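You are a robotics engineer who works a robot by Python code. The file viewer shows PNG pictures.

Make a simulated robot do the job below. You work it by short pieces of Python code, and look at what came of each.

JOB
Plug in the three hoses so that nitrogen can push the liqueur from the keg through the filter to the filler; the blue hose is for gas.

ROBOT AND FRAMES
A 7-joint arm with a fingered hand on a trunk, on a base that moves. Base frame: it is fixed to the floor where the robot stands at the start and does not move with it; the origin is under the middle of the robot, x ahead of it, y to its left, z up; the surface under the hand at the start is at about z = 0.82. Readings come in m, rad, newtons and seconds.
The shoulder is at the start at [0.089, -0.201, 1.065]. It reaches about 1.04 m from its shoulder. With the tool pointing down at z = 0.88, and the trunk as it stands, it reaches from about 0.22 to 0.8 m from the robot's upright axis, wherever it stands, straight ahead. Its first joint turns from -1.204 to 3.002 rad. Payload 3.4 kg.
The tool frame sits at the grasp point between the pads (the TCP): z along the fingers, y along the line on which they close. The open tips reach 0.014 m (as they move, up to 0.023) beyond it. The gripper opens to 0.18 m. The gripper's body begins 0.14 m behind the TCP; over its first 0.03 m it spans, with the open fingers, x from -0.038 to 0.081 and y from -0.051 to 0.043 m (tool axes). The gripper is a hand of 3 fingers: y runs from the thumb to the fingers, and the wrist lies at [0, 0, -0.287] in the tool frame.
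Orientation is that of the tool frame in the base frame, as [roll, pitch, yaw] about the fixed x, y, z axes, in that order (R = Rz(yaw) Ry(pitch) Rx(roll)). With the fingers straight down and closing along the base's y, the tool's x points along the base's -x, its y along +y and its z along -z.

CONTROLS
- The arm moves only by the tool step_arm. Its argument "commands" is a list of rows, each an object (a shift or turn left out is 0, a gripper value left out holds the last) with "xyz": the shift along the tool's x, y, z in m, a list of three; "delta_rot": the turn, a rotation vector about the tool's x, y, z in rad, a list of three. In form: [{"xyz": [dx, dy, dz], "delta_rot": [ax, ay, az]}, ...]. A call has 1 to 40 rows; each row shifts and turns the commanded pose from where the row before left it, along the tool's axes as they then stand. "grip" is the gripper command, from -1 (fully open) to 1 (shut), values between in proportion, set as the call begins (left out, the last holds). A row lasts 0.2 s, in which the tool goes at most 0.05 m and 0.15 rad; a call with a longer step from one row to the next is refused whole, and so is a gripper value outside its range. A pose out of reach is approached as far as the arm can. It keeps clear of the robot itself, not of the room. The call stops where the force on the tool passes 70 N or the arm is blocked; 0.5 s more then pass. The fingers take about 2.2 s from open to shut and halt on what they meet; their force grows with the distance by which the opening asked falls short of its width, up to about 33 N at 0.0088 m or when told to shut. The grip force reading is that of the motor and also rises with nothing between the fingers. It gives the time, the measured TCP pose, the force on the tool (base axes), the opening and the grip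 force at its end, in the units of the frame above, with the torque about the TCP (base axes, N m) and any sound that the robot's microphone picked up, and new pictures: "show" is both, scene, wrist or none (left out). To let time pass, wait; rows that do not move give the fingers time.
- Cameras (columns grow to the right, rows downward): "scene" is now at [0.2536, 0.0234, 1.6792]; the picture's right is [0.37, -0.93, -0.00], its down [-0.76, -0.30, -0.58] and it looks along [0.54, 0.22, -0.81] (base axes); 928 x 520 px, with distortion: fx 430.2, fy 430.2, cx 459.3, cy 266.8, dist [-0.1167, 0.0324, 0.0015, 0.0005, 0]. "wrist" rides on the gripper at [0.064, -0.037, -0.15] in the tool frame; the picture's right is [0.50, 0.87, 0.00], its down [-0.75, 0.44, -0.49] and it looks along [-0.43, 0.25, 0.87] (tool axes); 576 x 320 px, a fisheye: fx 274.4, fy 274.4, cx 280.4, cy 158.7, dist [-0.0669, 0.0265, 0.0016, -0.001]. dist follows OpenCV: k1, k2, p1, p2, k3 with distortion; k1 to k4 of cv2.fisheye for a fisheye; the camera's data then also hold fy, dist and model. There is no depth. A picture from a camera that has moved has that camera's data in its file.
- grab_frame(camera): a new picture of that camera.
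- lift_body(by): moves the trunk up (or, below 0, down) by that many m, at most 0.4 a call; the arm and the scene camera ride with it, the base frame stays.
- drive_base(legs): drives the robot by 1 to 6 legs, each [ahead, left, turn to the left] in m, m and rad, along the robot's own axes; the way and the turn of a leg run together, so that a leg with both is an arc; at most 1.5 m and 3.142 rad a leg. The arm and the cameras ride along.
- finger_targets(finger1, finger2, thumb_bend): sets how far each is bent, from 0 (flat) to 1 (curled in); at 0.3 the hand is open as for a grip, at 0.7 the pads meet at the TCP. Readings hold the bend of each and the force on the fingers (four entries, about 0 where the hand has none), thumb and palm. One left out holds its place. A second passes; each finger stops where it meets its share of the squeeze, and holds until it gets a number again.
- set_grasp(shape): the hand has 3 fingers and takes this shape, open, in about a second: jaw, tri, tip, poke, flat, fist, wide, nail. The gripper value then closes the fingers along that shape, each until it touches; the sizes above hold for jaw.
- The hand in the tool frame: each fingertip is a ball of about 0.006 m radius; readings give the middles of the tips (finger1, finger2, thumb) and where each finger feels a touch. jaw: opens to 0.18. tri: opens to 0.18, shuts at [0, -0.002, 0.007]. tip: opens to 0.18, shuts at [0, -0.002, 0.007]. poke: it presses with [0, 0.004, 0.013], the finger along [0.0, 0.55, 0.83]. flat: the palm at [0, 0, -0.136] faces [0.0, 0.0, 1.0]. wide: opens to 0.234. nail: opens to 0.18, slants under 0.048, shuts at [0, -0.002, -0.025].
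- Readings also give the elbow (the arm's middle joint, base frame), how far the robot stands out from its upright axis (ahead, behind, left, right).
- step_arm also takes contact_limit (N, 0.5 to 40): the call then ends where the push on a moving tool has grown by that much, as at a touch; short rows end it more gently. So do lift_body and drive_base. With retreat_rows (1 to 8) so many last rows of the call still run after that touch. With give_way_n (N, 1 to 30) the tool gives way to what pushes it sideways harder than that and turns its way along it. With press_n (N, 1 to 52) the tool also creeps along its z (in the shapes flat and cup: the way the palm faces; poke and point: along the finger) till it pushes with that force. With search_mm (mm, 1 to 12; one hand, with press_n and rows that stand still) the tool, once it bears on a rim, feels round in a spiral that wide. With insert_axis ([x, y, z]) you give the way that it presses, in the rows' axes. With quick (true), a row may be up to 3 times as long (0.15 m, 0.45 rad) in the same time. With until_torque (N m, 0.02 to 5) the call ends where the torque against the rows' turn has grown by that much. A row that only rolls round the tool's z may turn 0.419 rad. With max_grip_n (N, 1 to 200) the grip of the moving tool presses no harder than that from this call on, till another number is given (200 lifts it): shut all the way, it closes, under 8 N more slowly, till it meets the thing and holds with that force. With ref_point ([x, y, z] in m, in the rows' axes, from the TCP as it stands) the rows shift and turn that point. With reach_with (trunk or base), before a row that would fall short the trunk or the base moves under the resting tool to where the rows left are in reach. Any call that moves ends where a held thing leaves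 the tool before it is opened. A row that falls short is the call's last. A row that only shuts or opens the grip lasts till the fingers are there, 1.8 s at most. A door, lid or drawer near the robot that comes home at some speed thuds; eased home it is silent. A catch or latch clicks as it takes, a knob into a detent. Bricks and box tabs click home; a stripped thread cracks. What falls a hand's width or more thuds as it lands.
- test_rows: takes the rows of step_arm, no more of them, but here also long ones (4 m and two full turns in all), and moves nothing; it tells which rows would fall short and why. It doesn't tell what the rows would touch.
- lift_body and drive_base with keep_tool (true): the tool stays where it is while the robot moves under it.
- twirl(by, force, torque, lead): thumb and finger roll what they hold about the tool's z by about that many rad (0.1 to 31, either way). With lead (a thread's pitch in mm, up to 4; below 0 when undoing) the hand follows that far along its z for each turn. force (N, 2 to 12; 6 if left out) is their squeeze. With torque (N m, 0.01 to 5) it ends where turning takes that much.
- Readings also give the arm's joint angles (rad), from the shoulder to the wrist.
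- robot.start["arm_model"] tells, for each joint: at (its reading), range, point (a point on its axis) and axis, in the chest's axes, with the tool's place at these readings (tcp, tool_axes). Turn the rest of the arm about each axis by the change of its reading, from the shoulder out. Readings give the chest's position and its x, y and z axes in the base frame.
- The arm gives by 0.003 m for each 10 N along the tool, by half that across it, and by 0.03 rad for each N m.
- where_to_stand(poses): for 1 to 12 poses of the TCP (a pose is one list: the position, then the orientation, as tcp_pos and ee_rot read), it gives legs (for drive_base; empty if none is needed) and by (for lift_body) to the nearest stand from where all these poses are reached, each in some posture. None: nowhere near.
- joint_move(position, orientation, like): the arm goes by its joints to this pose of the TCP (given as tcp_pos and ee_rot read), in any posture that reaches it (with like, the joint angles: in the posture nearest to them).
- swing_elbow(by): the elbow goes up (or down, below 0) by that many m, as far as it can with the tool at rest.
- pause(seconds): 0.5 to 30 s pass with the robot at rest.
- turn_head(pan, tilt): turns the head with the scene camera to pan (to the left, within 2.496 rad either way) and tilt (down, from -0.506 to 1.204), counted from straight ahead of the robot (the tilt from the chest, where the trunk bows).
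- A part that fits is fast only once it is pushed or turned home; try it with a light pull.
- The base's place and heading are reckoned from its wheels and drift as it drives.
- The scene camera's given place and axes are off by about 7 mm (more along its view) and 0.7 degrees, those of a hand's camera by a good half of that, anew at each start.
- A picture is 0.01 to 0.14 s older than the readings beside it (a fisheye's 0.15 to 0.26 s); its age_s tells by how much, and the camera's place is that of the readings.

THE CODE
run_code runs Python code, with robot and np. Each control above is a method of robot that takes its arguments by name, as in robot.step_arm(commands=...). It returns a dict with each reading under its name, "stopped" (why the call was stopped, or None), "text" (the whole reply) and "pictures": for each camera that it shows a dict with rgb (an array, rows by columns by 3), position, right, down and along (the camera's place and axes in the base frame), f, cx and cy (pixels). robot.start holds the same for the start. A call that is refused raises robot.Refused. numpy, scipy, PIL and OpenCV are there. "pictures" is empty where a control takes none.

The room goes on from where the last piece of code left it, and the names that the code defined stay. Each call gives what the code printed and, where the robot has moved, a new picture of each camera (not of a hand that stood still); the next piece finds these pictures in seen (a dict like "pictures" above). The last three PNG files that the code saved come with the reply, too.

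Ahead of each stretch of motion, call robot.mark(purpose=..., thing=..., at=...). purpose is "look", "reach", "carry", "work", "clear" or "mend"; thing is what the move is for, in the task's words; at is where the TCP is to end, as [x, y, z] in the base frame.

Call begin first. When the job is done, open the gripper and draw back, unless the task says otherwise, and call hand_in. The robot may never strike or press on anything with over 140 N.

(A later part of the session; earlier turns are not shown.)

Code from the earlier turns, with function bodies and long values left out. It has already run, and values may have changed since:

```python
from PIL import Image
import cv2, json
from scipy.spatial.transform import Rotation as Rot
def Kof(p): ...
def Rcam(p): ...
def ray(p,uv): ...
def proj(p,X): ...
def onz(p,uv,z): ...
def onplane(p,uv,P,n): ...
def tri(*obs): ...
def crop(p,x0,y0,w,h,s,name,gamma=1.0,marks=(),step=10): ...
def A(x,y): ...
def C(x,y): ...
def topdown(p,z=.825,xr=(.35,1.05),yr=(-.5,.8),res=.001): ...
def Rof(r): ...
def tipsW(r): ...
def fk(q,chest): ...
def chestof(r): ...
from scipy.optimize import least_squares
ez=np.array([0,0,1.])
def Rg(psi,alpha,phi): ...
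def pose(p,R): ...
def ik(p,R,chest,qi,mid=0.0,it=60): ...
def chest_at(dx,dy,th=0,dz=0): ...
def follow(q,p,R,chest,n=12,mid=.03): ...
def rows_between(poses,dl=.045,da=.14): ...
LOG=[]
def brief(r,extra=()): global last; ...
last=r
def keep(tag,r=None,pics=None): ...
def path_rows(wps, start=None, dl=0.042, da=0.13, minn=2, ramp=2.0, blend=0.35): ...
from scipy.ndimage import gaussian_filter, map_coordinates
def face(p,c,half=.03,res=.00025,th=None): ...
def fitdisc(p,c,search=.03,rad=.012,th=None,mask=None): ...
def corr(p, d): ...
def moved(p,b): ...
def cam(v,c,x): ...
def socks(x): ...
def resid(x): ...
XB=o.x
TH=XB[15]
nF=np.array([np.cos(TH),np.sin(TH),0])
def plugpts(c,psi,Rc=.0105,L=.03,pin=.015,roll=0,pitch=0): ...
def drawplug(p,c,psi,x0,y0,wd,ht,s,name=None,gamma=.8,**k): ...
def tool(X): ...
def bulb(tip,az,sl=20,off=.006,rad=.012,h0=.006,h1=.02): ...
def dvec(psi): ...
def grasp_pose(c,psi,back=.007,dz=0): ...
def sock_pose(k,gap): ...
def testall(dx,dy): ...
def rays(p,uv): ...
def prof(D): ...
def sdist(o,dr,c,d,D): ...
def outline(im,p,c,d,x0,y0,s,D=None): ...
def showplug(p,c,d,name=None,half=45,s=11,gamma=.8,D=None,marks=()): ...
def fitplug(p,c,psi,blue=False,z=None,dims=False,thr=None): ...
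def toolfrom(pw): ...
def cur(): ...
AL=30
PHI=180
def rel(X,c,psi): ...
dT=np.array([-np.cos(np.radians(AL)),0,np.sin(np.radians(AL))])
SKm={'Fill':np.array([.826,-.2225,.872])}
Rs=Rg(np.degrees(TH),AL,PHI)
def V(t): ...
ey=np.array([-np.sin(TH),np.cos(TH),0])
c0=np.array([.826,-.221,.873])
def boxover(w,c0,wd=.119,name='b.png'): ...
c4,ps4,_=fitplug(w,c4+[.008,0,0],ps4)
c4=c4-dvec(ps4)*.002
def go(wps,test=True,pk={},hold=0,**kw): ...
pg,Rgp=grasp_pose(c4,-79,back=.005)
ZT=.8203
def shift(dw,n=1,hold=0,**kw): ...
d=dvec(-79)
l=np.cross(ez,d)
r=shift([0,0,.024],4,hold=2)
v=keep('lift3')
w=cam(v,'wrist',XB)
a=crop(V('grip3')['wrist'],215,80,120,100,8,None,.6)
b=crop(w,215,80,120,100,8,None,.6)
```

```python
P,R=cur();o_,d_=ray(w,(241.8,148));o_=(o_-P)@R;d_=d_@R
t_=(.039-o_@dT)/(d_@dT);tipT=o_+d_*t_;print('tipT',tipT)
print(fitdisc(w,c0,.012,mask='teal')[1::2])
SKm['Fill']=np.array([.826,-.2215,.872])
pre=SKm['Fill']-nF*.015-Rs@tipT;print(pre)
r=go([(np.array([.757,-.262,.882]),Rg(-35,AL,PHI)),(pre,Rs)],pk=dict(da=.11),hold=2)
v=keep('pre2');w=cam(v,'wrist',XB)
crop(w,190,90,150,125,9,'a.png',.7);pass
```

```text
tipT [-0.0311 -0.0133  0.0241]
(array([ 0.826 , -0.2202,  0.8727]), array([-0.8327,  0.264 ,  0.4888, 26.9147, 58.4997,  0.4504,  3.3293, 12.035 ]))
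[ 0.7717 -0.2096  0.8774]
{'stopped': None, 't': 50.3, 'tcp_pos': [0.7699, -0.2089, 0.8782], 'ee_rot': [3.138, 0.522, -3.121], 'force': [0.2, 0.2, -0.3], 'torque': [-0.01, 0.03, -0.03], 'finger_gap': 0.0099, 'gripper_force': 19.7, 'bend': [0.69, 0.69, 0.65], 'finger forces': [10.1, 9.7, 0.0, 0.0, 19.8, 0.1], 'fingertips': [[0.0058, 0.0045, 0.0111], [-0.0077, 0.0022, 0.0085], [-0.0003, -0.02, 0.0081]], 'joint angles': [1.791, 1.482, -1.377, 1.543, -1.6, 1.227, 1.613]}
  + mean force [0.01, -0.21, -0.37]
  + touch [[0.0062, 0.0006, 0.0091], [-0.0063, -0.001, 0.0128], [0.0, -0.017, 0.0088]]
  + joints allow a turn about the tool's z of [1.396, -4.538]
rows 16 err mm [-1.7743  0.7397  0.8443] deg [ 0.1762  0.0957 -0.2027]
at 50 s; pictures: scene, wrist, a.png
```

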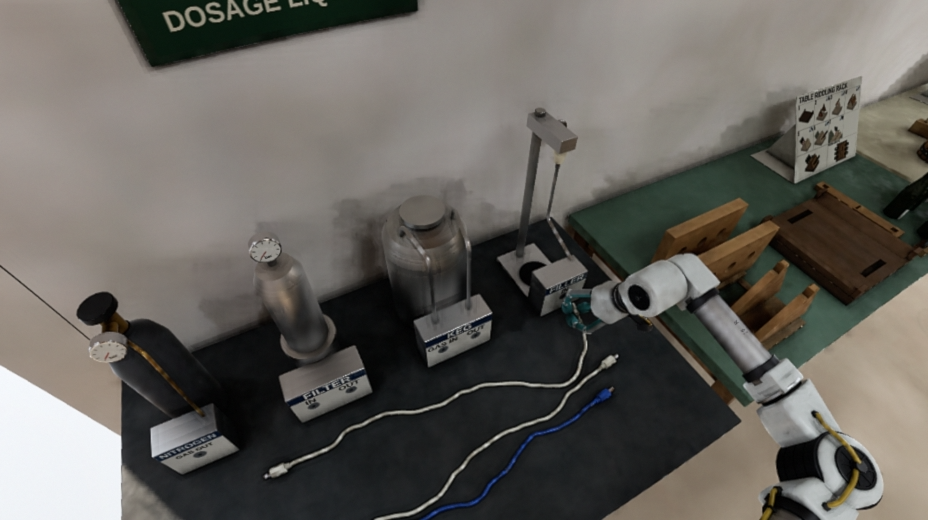

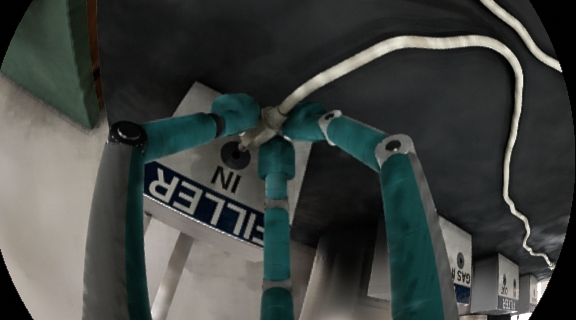

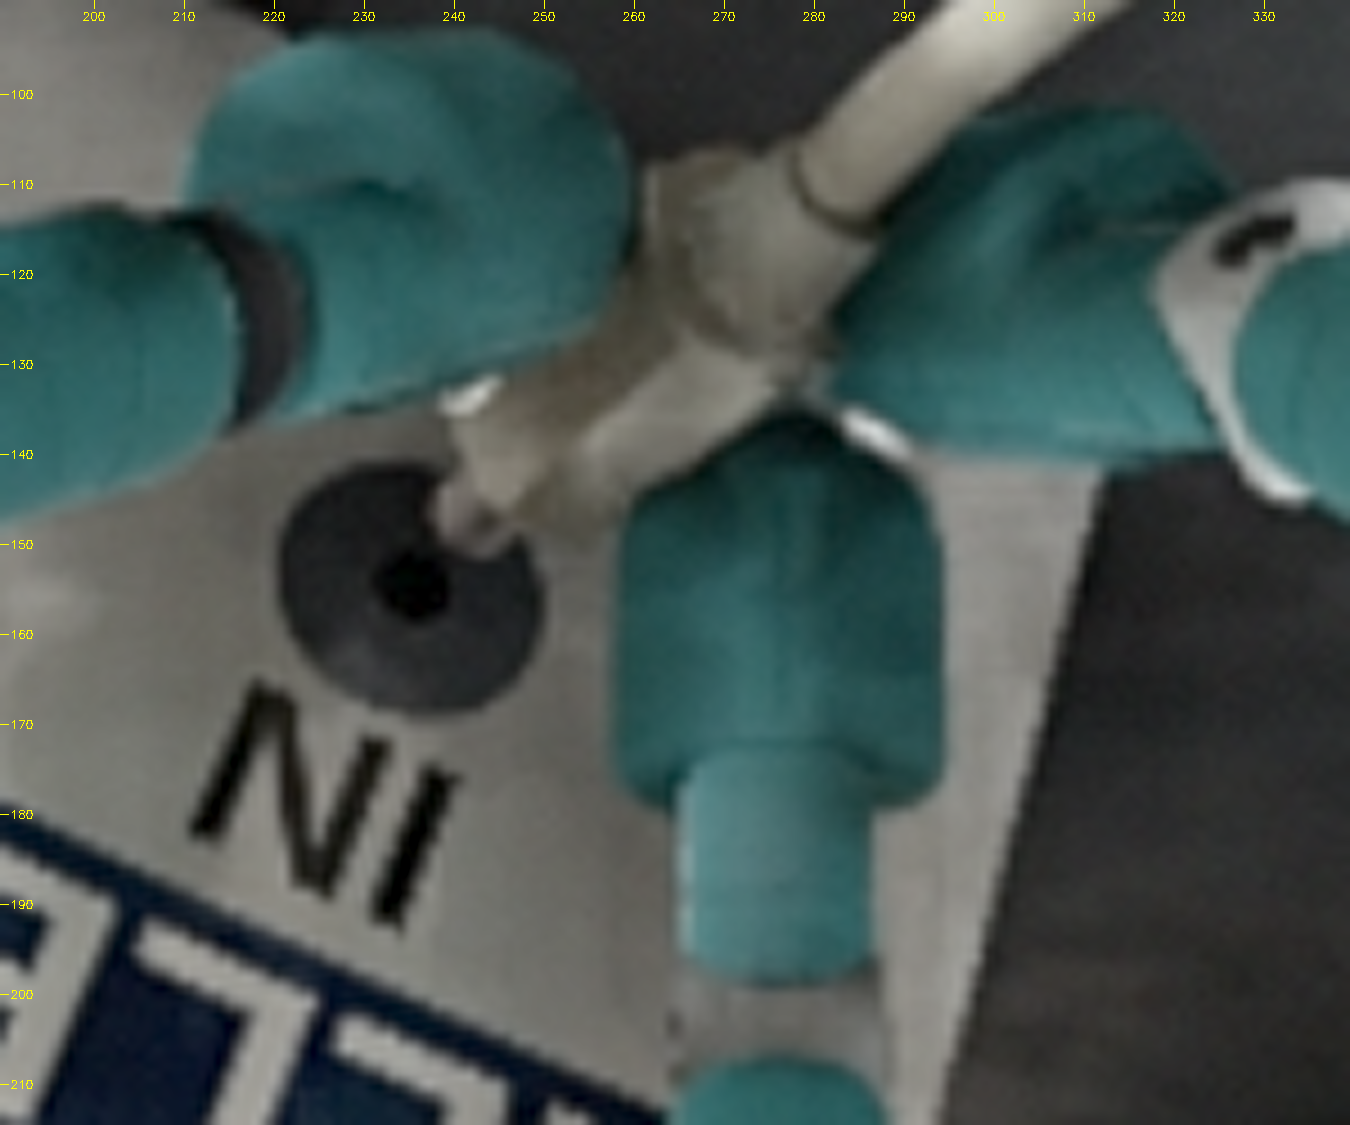

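```python
wd1=cam(V('down1'),'wrist',XB)
a=onz(wd1,(220.3,160.3),.8305);b=onz(wd1,(290,126.3),.8305);print('len down1',np.linalg.norm(a-b))
wd1=cam(V('hover3'),'wrist',XB)
a=onz(wd1,(238.8,131),.8305);b=onz(wd1,(296,104),.8305);print('len hover3',np.linalg.norm(a-b))
wd1=cam(V('rel1'),'wrist',XB)
a=onz(wd1,(231.3,166.8),.8305);b=onz(wd1,(294.3,122.7),.8305);print('len rel1',np.linalg.norm(a-b))
wd1=cam(V('down3'),'wrist',XB)
a=onz(wd1,(239,146.5),.8305);b=onz(wd1,(274,107),.8305);print('len down3',np.linalg.norm(a-b))
LTJ=.0535
def inhand(w,P,R,utip,ujun,LTJ=LTJ,zp=.0105):
    o,d1=ray(w,utip);_,d2=ray(w,ujun)
    def f(x):
        a=(o+d1*x[0]-P)@R;b=(o+d2*x[1]-P)@R;m=b+(a-b)*(0-b[0])/(a[0]-b[0])
        return [np.linalg.norm(a-b)-LTJ,m[2]-zp]
    x=least_squares(f,[.2,.155]).x;a=o+d1*x[0];b=o+d2*x[1];d=(a-b)/np.linalg.norm(a-b)
    at=(a-P)@R;bt=(b-P)@R;m=bt+(at-bt)*(0-bt[0])/(at[0]-bt[0])
    print('tipT',at,'pinch',m,'tip-pinch',np.linalg.norm(at-m).round(4),'yaw',np.degrees(np.arctan2(d[1],d[0])-TH).round(1),'pitch',np.degrees(np.arcsin(d[2])).round(1))
    return a,d
P,R=cur()
tip,dd=inhand(w,P,R,(241.8,146.8),(283,110.3))
uv,X,_,x=fitdisc(w,SKm['Fill'],.006);print(uv,X,x)
Xs=onplane(w,(235.3,154.7),SKm['Fill'],nF);print('hole',Xs,'hole-tip (n,ey,z) mm',np.array([nF,ey,ez])@(Xs-tip)*1000)
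ring=np.array([Xs+.012*(np.cos(a)*ey+np.sin(a)*ez) for a in np.linspace(0,2*np.pi,40)])
im=outline(crop(w,205,95,100,85,13,None,.7),w,tip-dd*.029,dd,205,95,13)
cv2.polylines(im,[((proj(w,ring)-[205,95]+.5)*13).astype(np.int32)],True,(0,255,0));Image.fromarray(im).save('a.png')
sc=cam(v,'scene',XB);crop(sc,545,270,70,70,14,'b.png',.7,[proj(sc,tip),proj(sc,Xs)]);pass
```

```text
len down1 0.054369013576521075
len hover3 0.0541045176411301
len rel1 0.054820013158491845
len down3 0.05337079757876263
tipT [-0.0324 -0.0132  0.0282] pinch [ 0.     -0.0084  0.0105] tip-pinch 0.0372 yaw -7.4 pitch 1.3
[235.23   154.4939] [ 0.826  -0.2209  0.873 ] [-0.5513 -0.982   0.6602 14.5923 43.7628  0.6316  3.4921 11.9196]
hole [ 0.826  -0.2208  0.8731] hole-tip (n,ey,z) mm [10.3603 -0.9364  2.2874]
at 50 s; pictures: a.png, b.png
```

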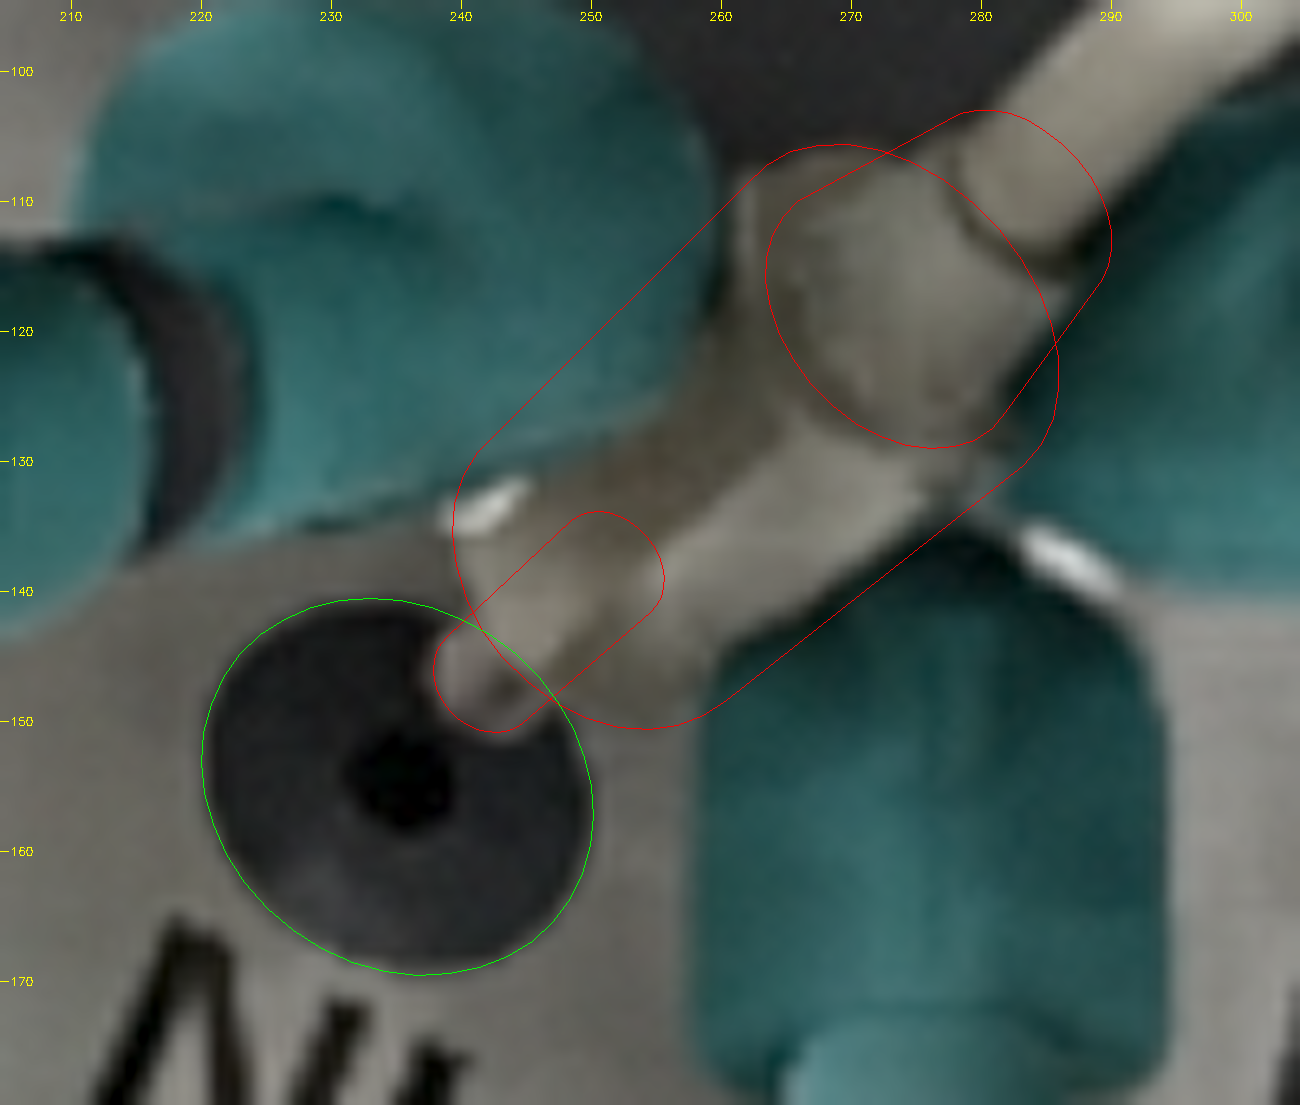

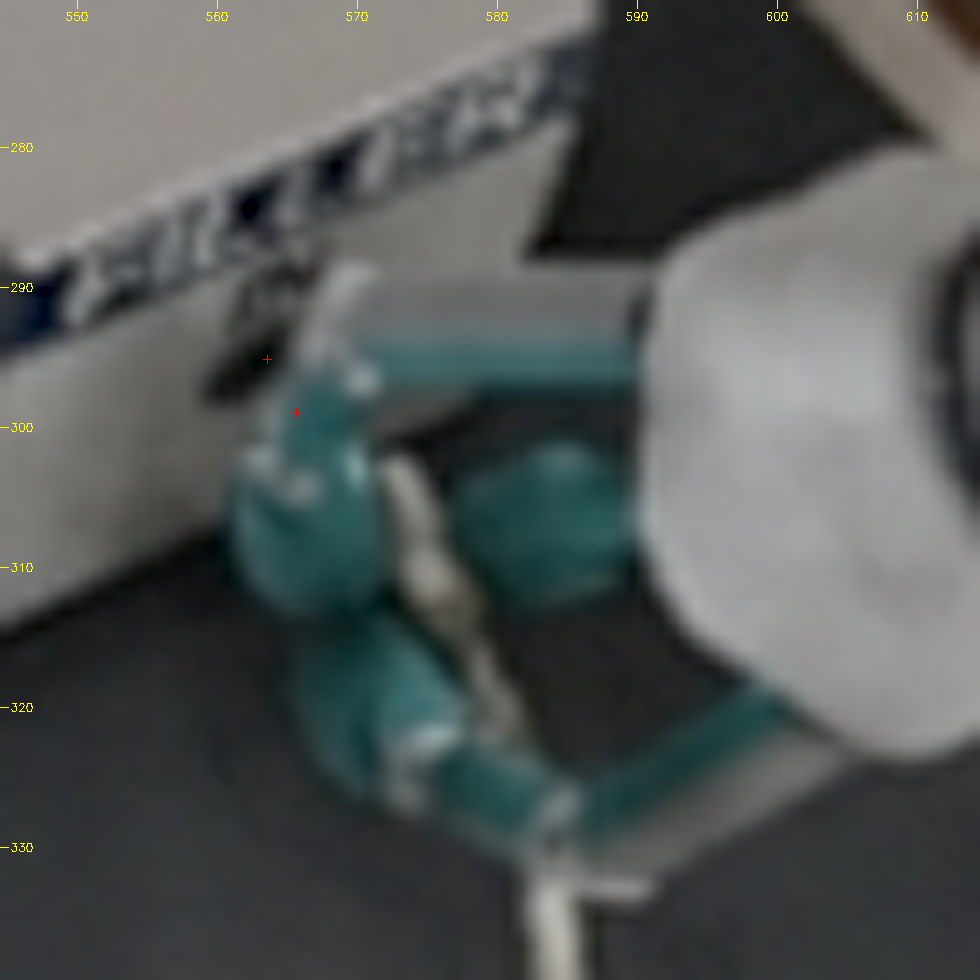

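```python
def aim(tip,dd,target,pitch=True,hold=2,minn=4,**kw):
    P,R=cur();yaw=TH-np.arctan2(dd[1],dd[0]);pit=np.arcsin(dd[2]) if pitch else 0
    Q=(Rot.from_rotvec(ey*pit)*Rot.from_rotvec(ez*yaw)).as_matrix()
    return go([(target+Q@(P-tip),Q@R)],pk=dict(minn=minn,da=.07),hold=hold,**kw)
robot.mark(purpose='work',thing='white hose plug into FILLER IN',at=[.797,-.213,.879])
r=aim(tip,dd,Xs-nF*.003-ez*.001,pitch=False)
v=keep('pre3');w=cam(v,'wrist',XB)
crop(w,205,95,100,85,13,'a.png',.7,step=5);pass
```

```text
{'stopped': None, 't': 51.6, 'tcp_pos': [0.7764, -0.215, 0.8808], 'ee_rot': [3.137, 0.522, -2.99], 'force': [-0.4, -0.8, -0.5], 'torque': [0.03, 0.01, -0.01], 'finger_gap': 0.0099, 'gripper_force': 19.8, 'bend': [0.69, 0.69, 0.65], 'finger forces': [10.3, 9.5, 0.1, 0.0, 19.7, 0.0], 'fingertips': [[0.0058, 0.0045, 0.0111], [-0.0077, 0.0022, 0.0085], [-0.0003, -0.02, 0.0081]], 'joint angles': [1.773, 1.47, -1.372, 1.457, -1.508, 1.22, 1.398]}
  + mean force [0.17, 0.5, 0.24]
  + touch [[0.0056, -0.0004, 0.0099], [-0.0074, -0.0004, 0.0129], [-0.0004, -0.017, 0.009]]
  + joints allow a turn about the tool's z of [1.571, -4.363]
rows 4 err mm [-2.9324 -0.6286  0.3961] deg [ 0.0199  0.1164 -0.027 ]
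at 52 s; pictures: scene, wrist, a.png
```

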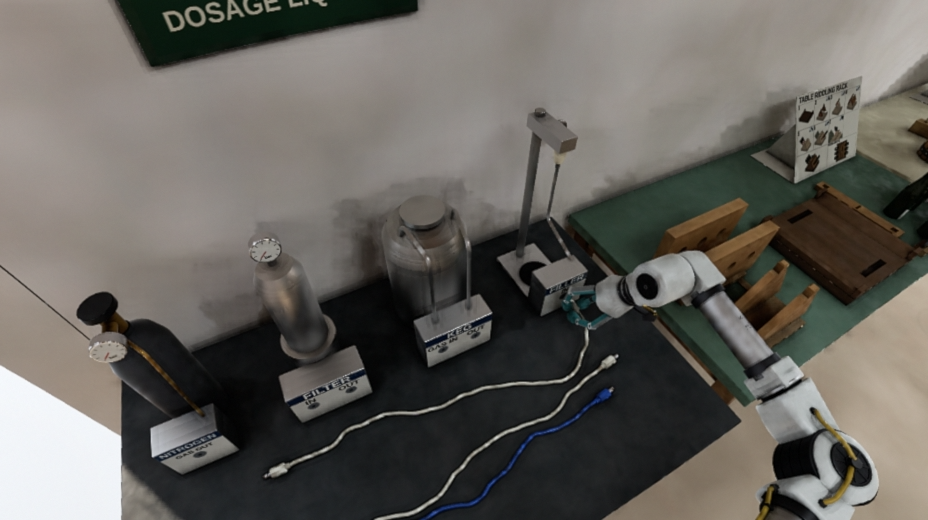

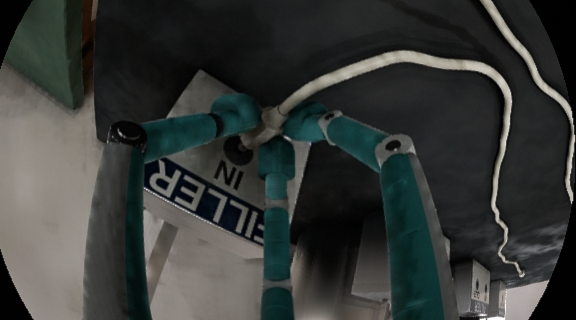

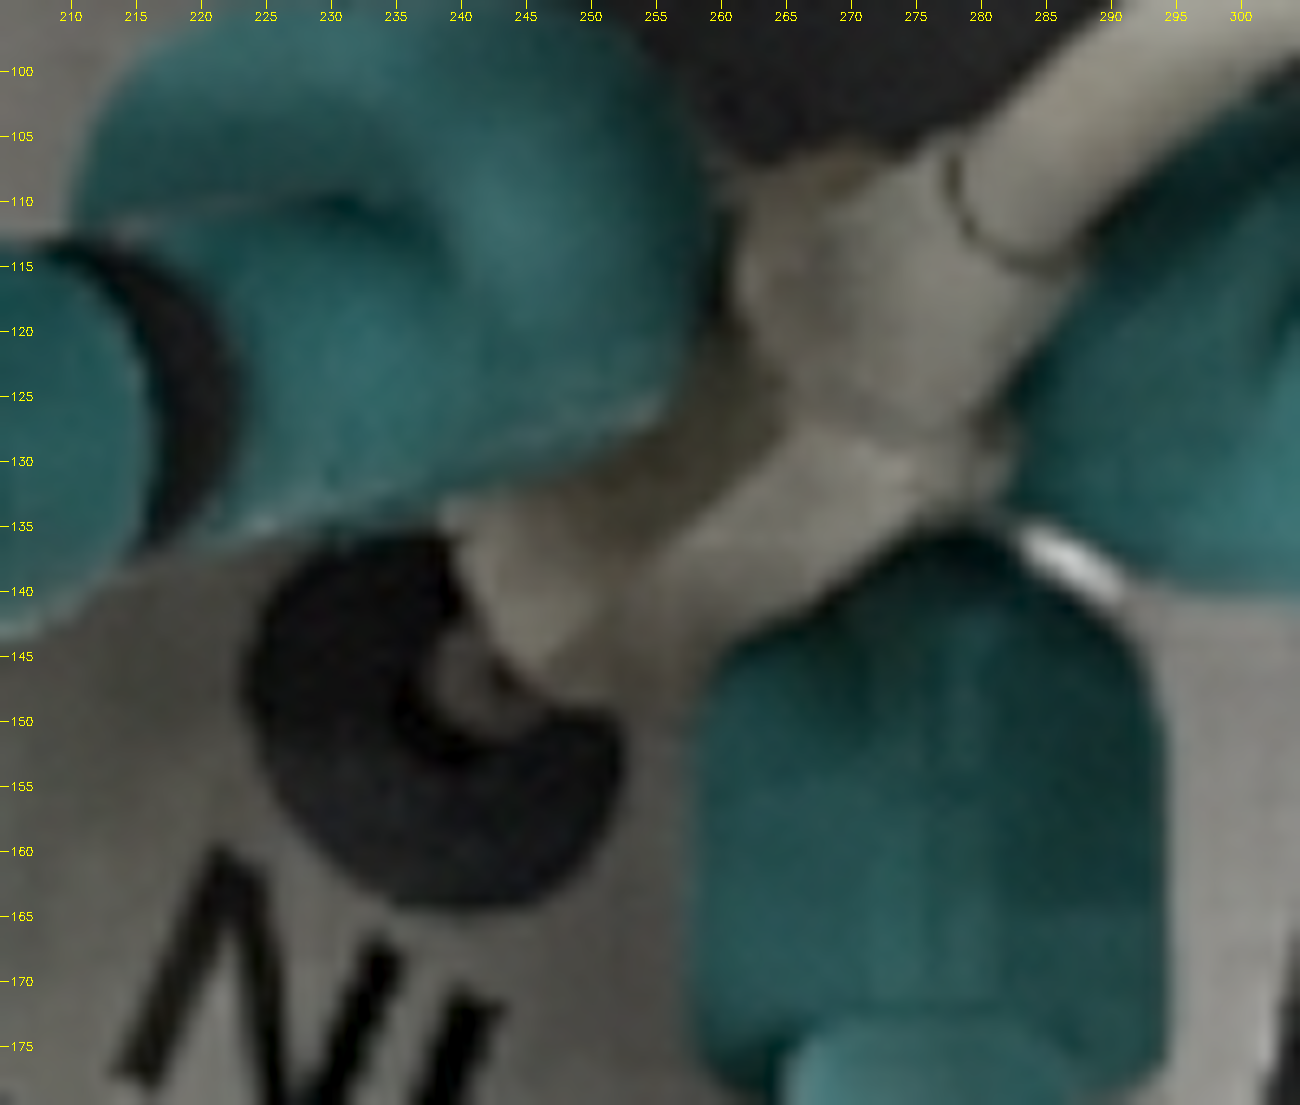

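```python
def ringfit(w,c,arc=(-40,200),free_r=True):
    # edge points of the ring where it is bordered by the light face
    im,U,Vv,e=face(w,c,.02,.0002);g=im.astype(float).mean(2);pts=[]
    for a in np.radians(np.arange(arc[0],arc[1],6)):
        rr=np.arange(.007,.0165,.0001);x=(rr*np.cos(a)+.02)/.0002;y=(-rr*np.sin(a)+.02)/.0002
        pr=map_coordinates(gaussian_filter(g,1),[y,x],order=1);gr=np.gradient(pr);i=gr.argmax()
        if 3<i<len(rr)-4 and gr[i]>.6: pts.append((rr[i]*np.cos(a),rr[i]*np.sin(a)))
    pts=np.array(pts)*1e3
    o=least_squares(lambda x:np.r_[np.hypot(pts[:,0]-x[0],pts[:,1]-x[1])-x[2],(x[2]-12)*(.3 if free_r else 30)],[0,0,12],loss='cauchy',f_scale=.15)
    X=c-o.x[0]*1e-3*e+o.x[1]*1e-3*ez;print('ring',o.x,len(pts),'inl',(np.abs(o.fun)<.25).sum(),'px',proj(w,X));return X
P,R=cur();tip,dd=inhand(w,P,R,(241.7,146.8),(283,110.2))
Xs=ringfit(w,Xs);print(Xs,'hole-tip (n,ey,z) mm',np.array([nF,ey,ez])@(Xs-tip)*1000,P)
```

```text
tipT [-0.0323 -0.0133  0.0281] pinch [ 0.     -0.0085  0.0105] tip-pinch 0.0371 yaw -0.1 pitch 1.5
ring [ 1.4417 -0.0607 11.8906] 40 inl 26 px [238.2025 149.825 ]
[ 0.826  -0.2223  0.8731] hole-tip (n,ey,z) mm [ 3.0725 -0.7612  1.822 ] [ 0.7793 -0.2149  0.8794]
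at 52 s; pictures: none, as the robot has not moved
```

```python
def pushrows(segs):
    R=Rof(last);rows=[]
    for dw,n in segs: rows+=[{'xyz':[float(x) for x in R.T@np.array(dw)/n]}]*n
    return rows
Pa=cur()[0]
r=robot.step_arm(commands=pushrows([(nF*.002-ey*.0008+ez*.0008,1),(nF*.022,11)]),contact_limit=6);brief(r)
r=robot.pause(seconds=.5);brief(r)
v=keep('ins1');w=cam(v,'wrist',XB);print('moved',np.array([nF,ey,ez])@(cur()[0]-Pa)*1000)
crop(w,205,95,100,85,13,'a.png',.55,step=5);pass
```

```text
{'stopped': "stopped in row 7: the force on the tool changed by as much as was asked; the commanded pose now lies on the row's line, as far along as the tool got", 't': 53.5, 'tcp_pos': [0.7853, -0.217, 0.881], 'ee_rot': [3.137, 0.522, -2.992], 'force': [-0.8, 1.0, -0.1], 'torque': [-0.02, -0.02, -0.04], 'finger_gap': 0.0099, 'gripper_force': 20.4, 'bend': [0.68, 0.7, 0.65], 'finger forces': [10.2, 9.9, 0.0, 0.0, 20.3, 0.0], 'fingertips': [[0.0072, 0.0036, 0.0115], [-0.0062, 0.0025, 0.008], [-0.0003, -0.02, 0.0081]], 'joint angles': [1.813, 1.449, -1.422, 1.429, -1.504, 1.213, 1.391]}
  + touch [[0.0072, 0.0, 0.0104], [-0.0056, -0.0013, 0.0137], [0.0002, -0.0168, 0.0087]]
  + joints allow a turn about the tool's z of [1.571, -4.363]
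  + stopped in row 7 the force on the tool changed by as much as was asked; the commanded pose now lies on the row's line, as far along as the tool got
{'stopped': None, 't': 54.0, 'tcp_pos': [0.7854, -0.2173, 0.8811], 'ee_rot': [3.137, 0.522, -2.992], 'force': [-1.9, 0.3, 0.3], 'torque': [0.01, -0.01, -0.03], 'finger_gap': 0.0099, 'gripper_force': 20.0, 'bend': [0.68, 0.7, 0.65], 'finger forces': [10.2, 10.0, 0.0, 0.1, 20.2, 0.1], 'fingertips': [[0.0072, 0.0036, 0.0115], [-0.0062, 0.0025, 0.008], [-0.0003, -0.02, 0.0081]], 'joint angles': [1.813, 1.447, -1.422, 1.428, -1.504, 1.213, 1.391]}
  + mean force [-1.98, -0.08, 0.02]
  + touch [[0.0073, 0.0005, 0.0098], [-0.0061, -0.0006, 0.013], [0.0004, -0.0163, 0.0093]]
moved [ 7.26   -1.6248  0.8675]
at 54 s; pictures: scene, wrist, a.png
```

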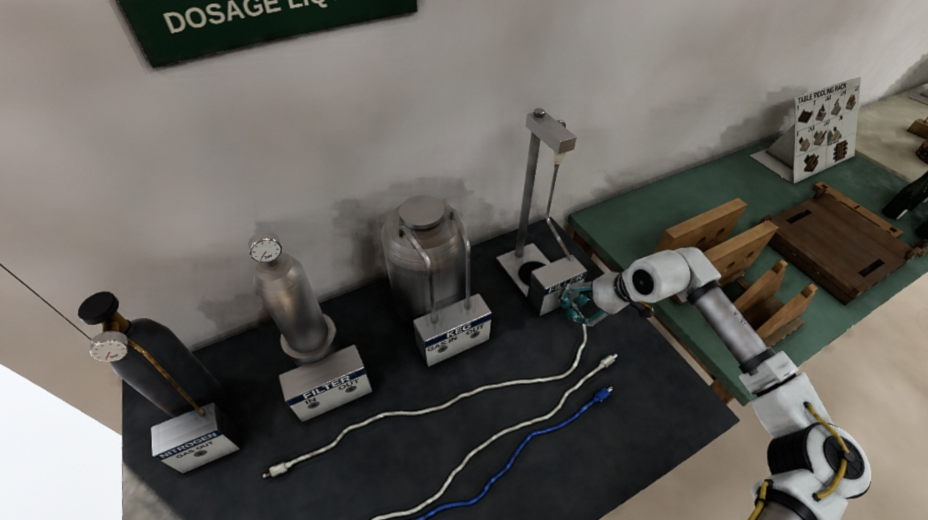

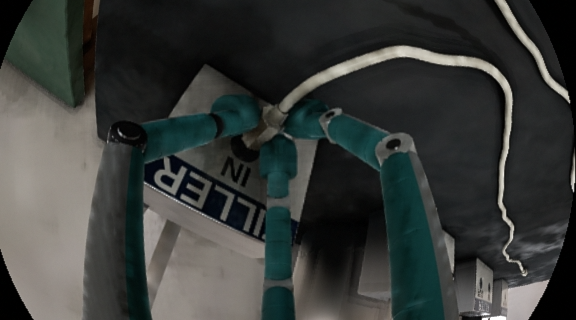

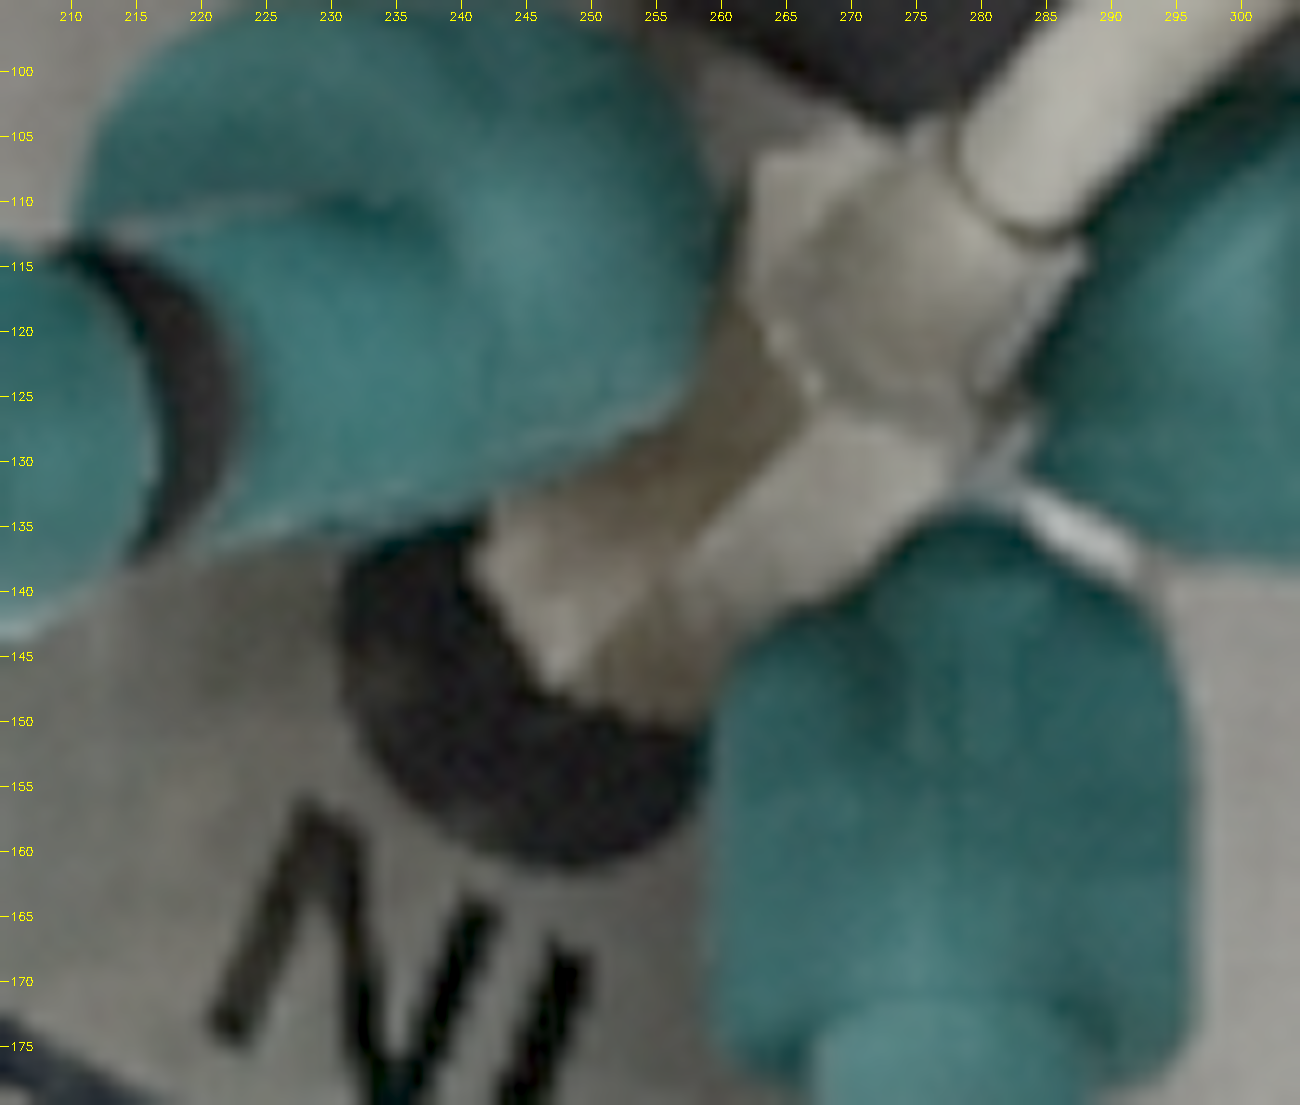

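```python
def seated(w,Xs,ujun):
    # hose junction against the socket's axis: where on the axis is it, and how far aside
    o,d=ray(w,ujun);A_=np.c_[d,nF,-ey];t,s,lat=np.linalg.solve(A_,Xs-o)
    print('junction %.1f mm before the face (home = %.1f), %.1f mm to the left'%(s*1e3,(LTJ-.015)*1e3,lat*1e3));return s,lat
Xs=ringfit(w,Xs,arc=(10,200));print(Xs);s,lat=seated(w,Xs,(283.6,107.6))
im=outline(crop(w,205,95,100,85,13,None,.55),w,Xs-nF*(s-.0245),nF,205,95,13);Image.fromarray(im).save('a.png')
```

```text
ring [-0.3988 -0.2474 11.8695] 32 inl 29 px [245.3464 146.2676]
[ 0.826  -0.2219  0.8728]
junction 53.4 mm before the face (home = 38.5), -3.0 mm to the left
at 54 s; pictures: a.png
```

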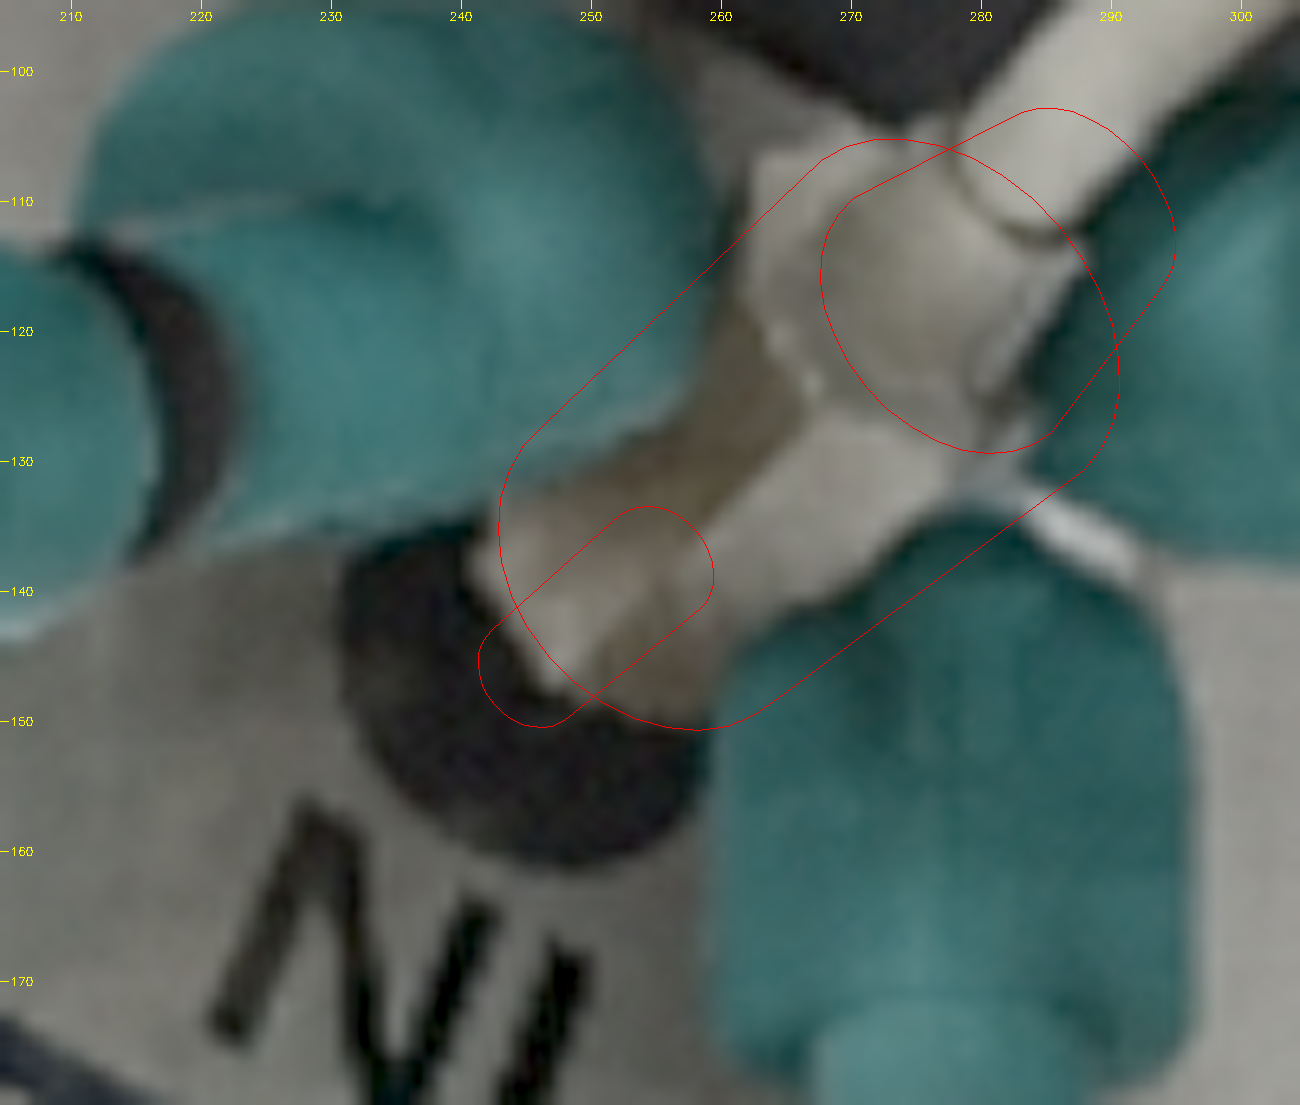

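```python
r=robot.step_arm(commands=pushrows([(nF*.002+ey*.0016+ez*.0012,1),(nF*.014,7)]),contact_limit=15);brief(r)
r=robot.pause(seconds=.5);brief(r)
v=keep('ins2');w=cam(v,'wrist',XB);print('moved',np.array([nF,ey,ez])@(cur()[0]-Pa)*1000)
crop(w,205,95,100,85,13,'a.png',.55,step=5);pass
```

```text
{'stopped': 'stopped in row 8: the held thing left the tool; the commanded pose is now the measured one', 't': 56.5, 'tcp_pos': [0.8009, -0.2141, 0.8833], 'ee_rot': [3.138, 0.525, -2.99], 'force': [-0.7, 0.6, 0.6], 'torque': [0.01, 0.02, 0.0], 'finger_gap': 0.0041, 'gripper_force': 0.9, 'bend': [0.7, 0.7, 0.64], 'finger forces': [1.9, 0.1, 0.1, 0.0, 0.0, 0.1], 'fingertips': [[0.0084, -0.0001, 0.0095], [-0.0062, 0.0025, 0.008], [0.0001, -0.0182, 0.0073]], 'joint angles': [1.812, 1.405, -1.415, 1.381, -1.51, 1.218, 1.382]}
  + touch [[0.01, -0.0039, 0.016], None, None]
  + joints allow a turn about the tool's z of [1.571, -4.363]
  + stopped in row 8 the held thing left the tool; the commanded pose is now the measured one
{'stopped': None, 't': 57.0, 'tcp_pos': [0.8012, -0.2158, 0.8832], 'ee_rot': [3.138, 0.523, -2.991], 'force': [-0.2, -0.1, 0.1], 'torque': [-0.02, -0.04, -0.02], 'finger_gap': 0.0135, 'gripper_force': 0.1, 'bend': [0.69, 0.7, 0.66], 'finger forces': [0.0, 0.0, 0.1, 0.1, 0.1, 0.0], 'fingertips': [[0.0036, 0.0123, 0.0055], [-0.0062, 0.0025, 0.008], [-0.0001, -0.0168, 0.0071]], 'joint angles': [1.812, 1.405, -1.415, 1.377, -1.508, 1.216, 1.381]}
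  + mean force [-0.31, 0.05, 0.69]
moved [24.2483 -1.136   2.0205]
at 57 s; pictures: scene, wrist, a.png
```

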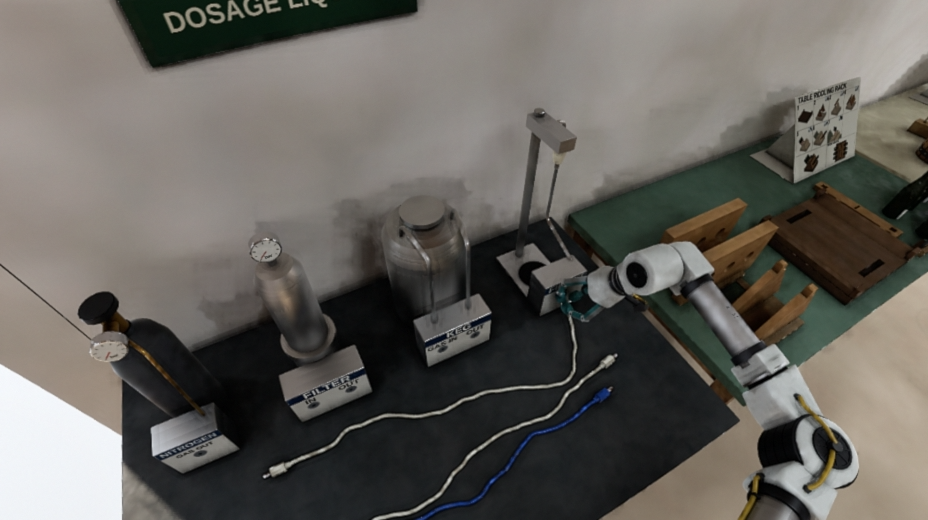

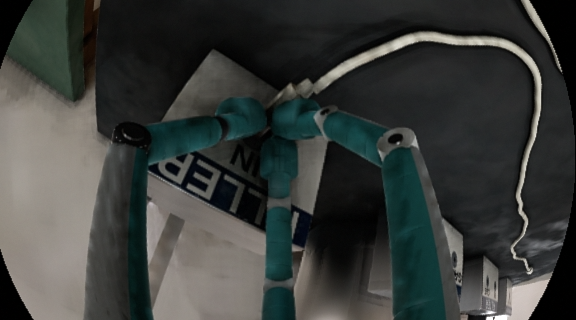

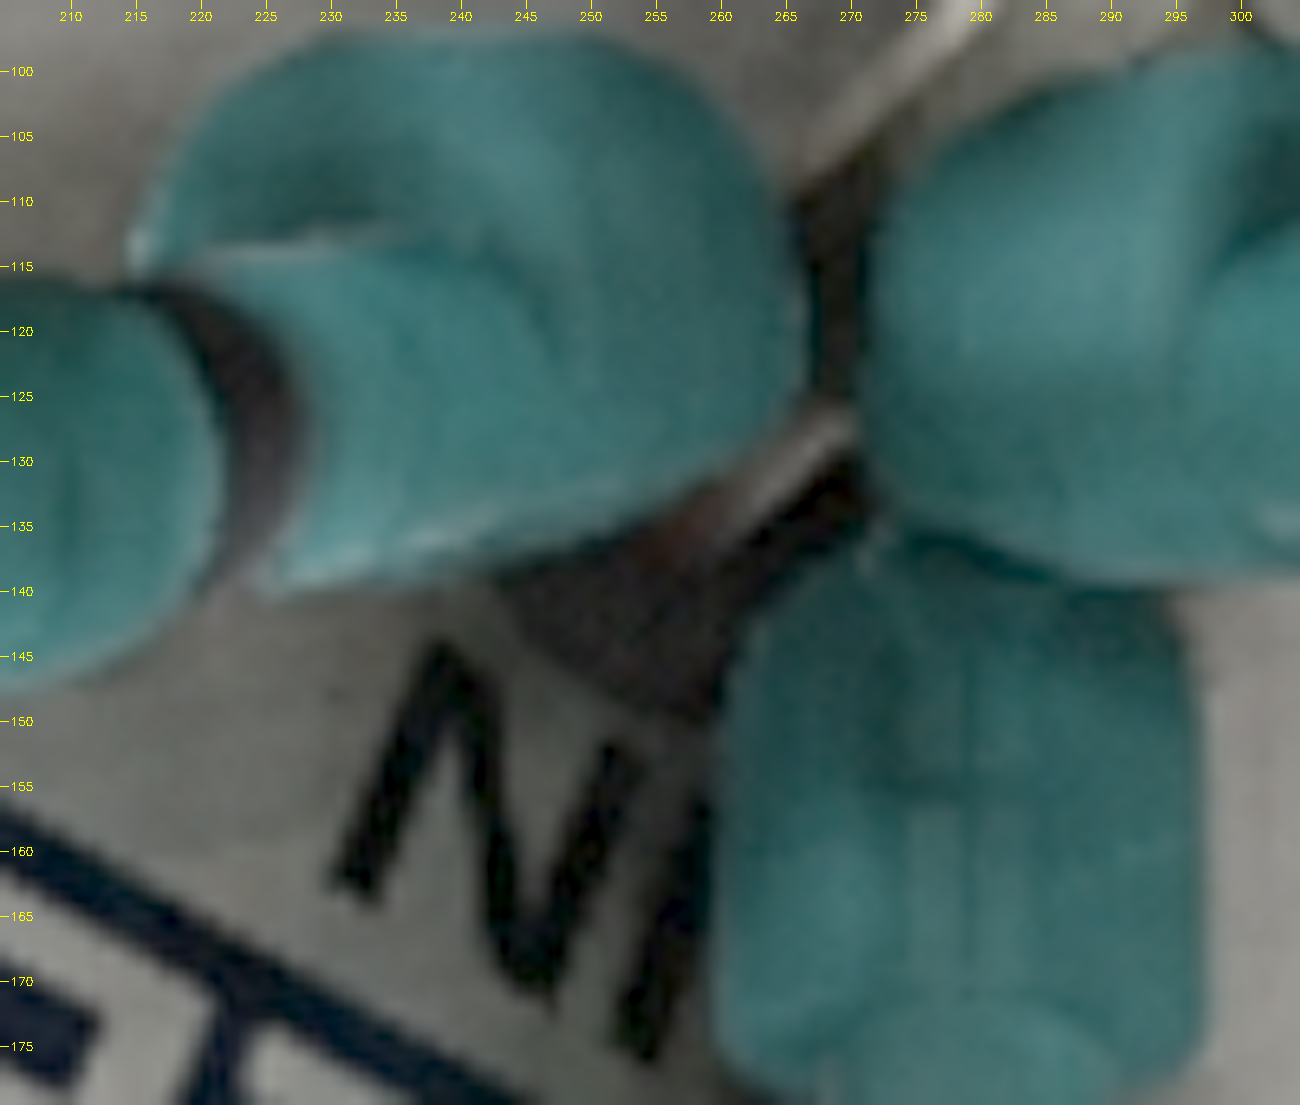

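```python
print(LOG[-2]['text'])
crop(w,215,60,130,110,11,'a.png',.55,step=5)
sc=cam(v,'scene',XB);crop(sc,535,270,70,70,14,'b.png',.7)
print(proj(w,Xs));s,lat=seated(w,Xs,(318,85))
```

```text
t: 56.5
tcp_pos: [0.8009, -0.2141, 0.8833]
ee_rot: [3.138, 0.525, -2.99]
force: [-0.7, 0.6, 0.6]
torque: [0.01, 0.02, 0.0]
finger_gap: 0.0041
gripper_force: 0.9
shape: fingers
bend: [0.7, 0.7, 0.64]
finger forces: [1.9, 0.1, 0.1, 0.0, 0.0, 0.1]
fingertips: [[0.0084, -0.0001, 0.0095], [-0.0062, 0.0025, 0.008], [0.0001, -0.0182, 0.0073]]
touch: [[0.01, -0.0039, 0.016], -, -]
joint angles: [1.812, 1.405, -1.415, 1.381, -1.51, 1.218, 1.382]
elbow: [0.3058, -0.2559, 1.0747]
joints allow a turn about the tool's z of: [1.571, -4.363]
trunk travel left (down, up): [-0.178, 0.365]
robot x, y, heading: [0.1262, 0.3239, 0.003]
stands out: [0.703, 0.29, 0.268, 0.672]
chest position: [0.1932, 0.3125, 1.0722]
chest axes: [[0.9735, 0.0038, -0.2288], [-0.0024, 1.0, 0.0063], [0.2288, -0.0056, 0.9735]]
head pan, tilt: [-0.45, 0.85]
stopped in row 8: the held thing left the tool; the commanded pose is now the measured one
[256.6173 134.8666]
junction 62.9 mm before the face (home = 38.5), 0.7 mm to the left
at 57 s; pictures: a.png, b.png
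```

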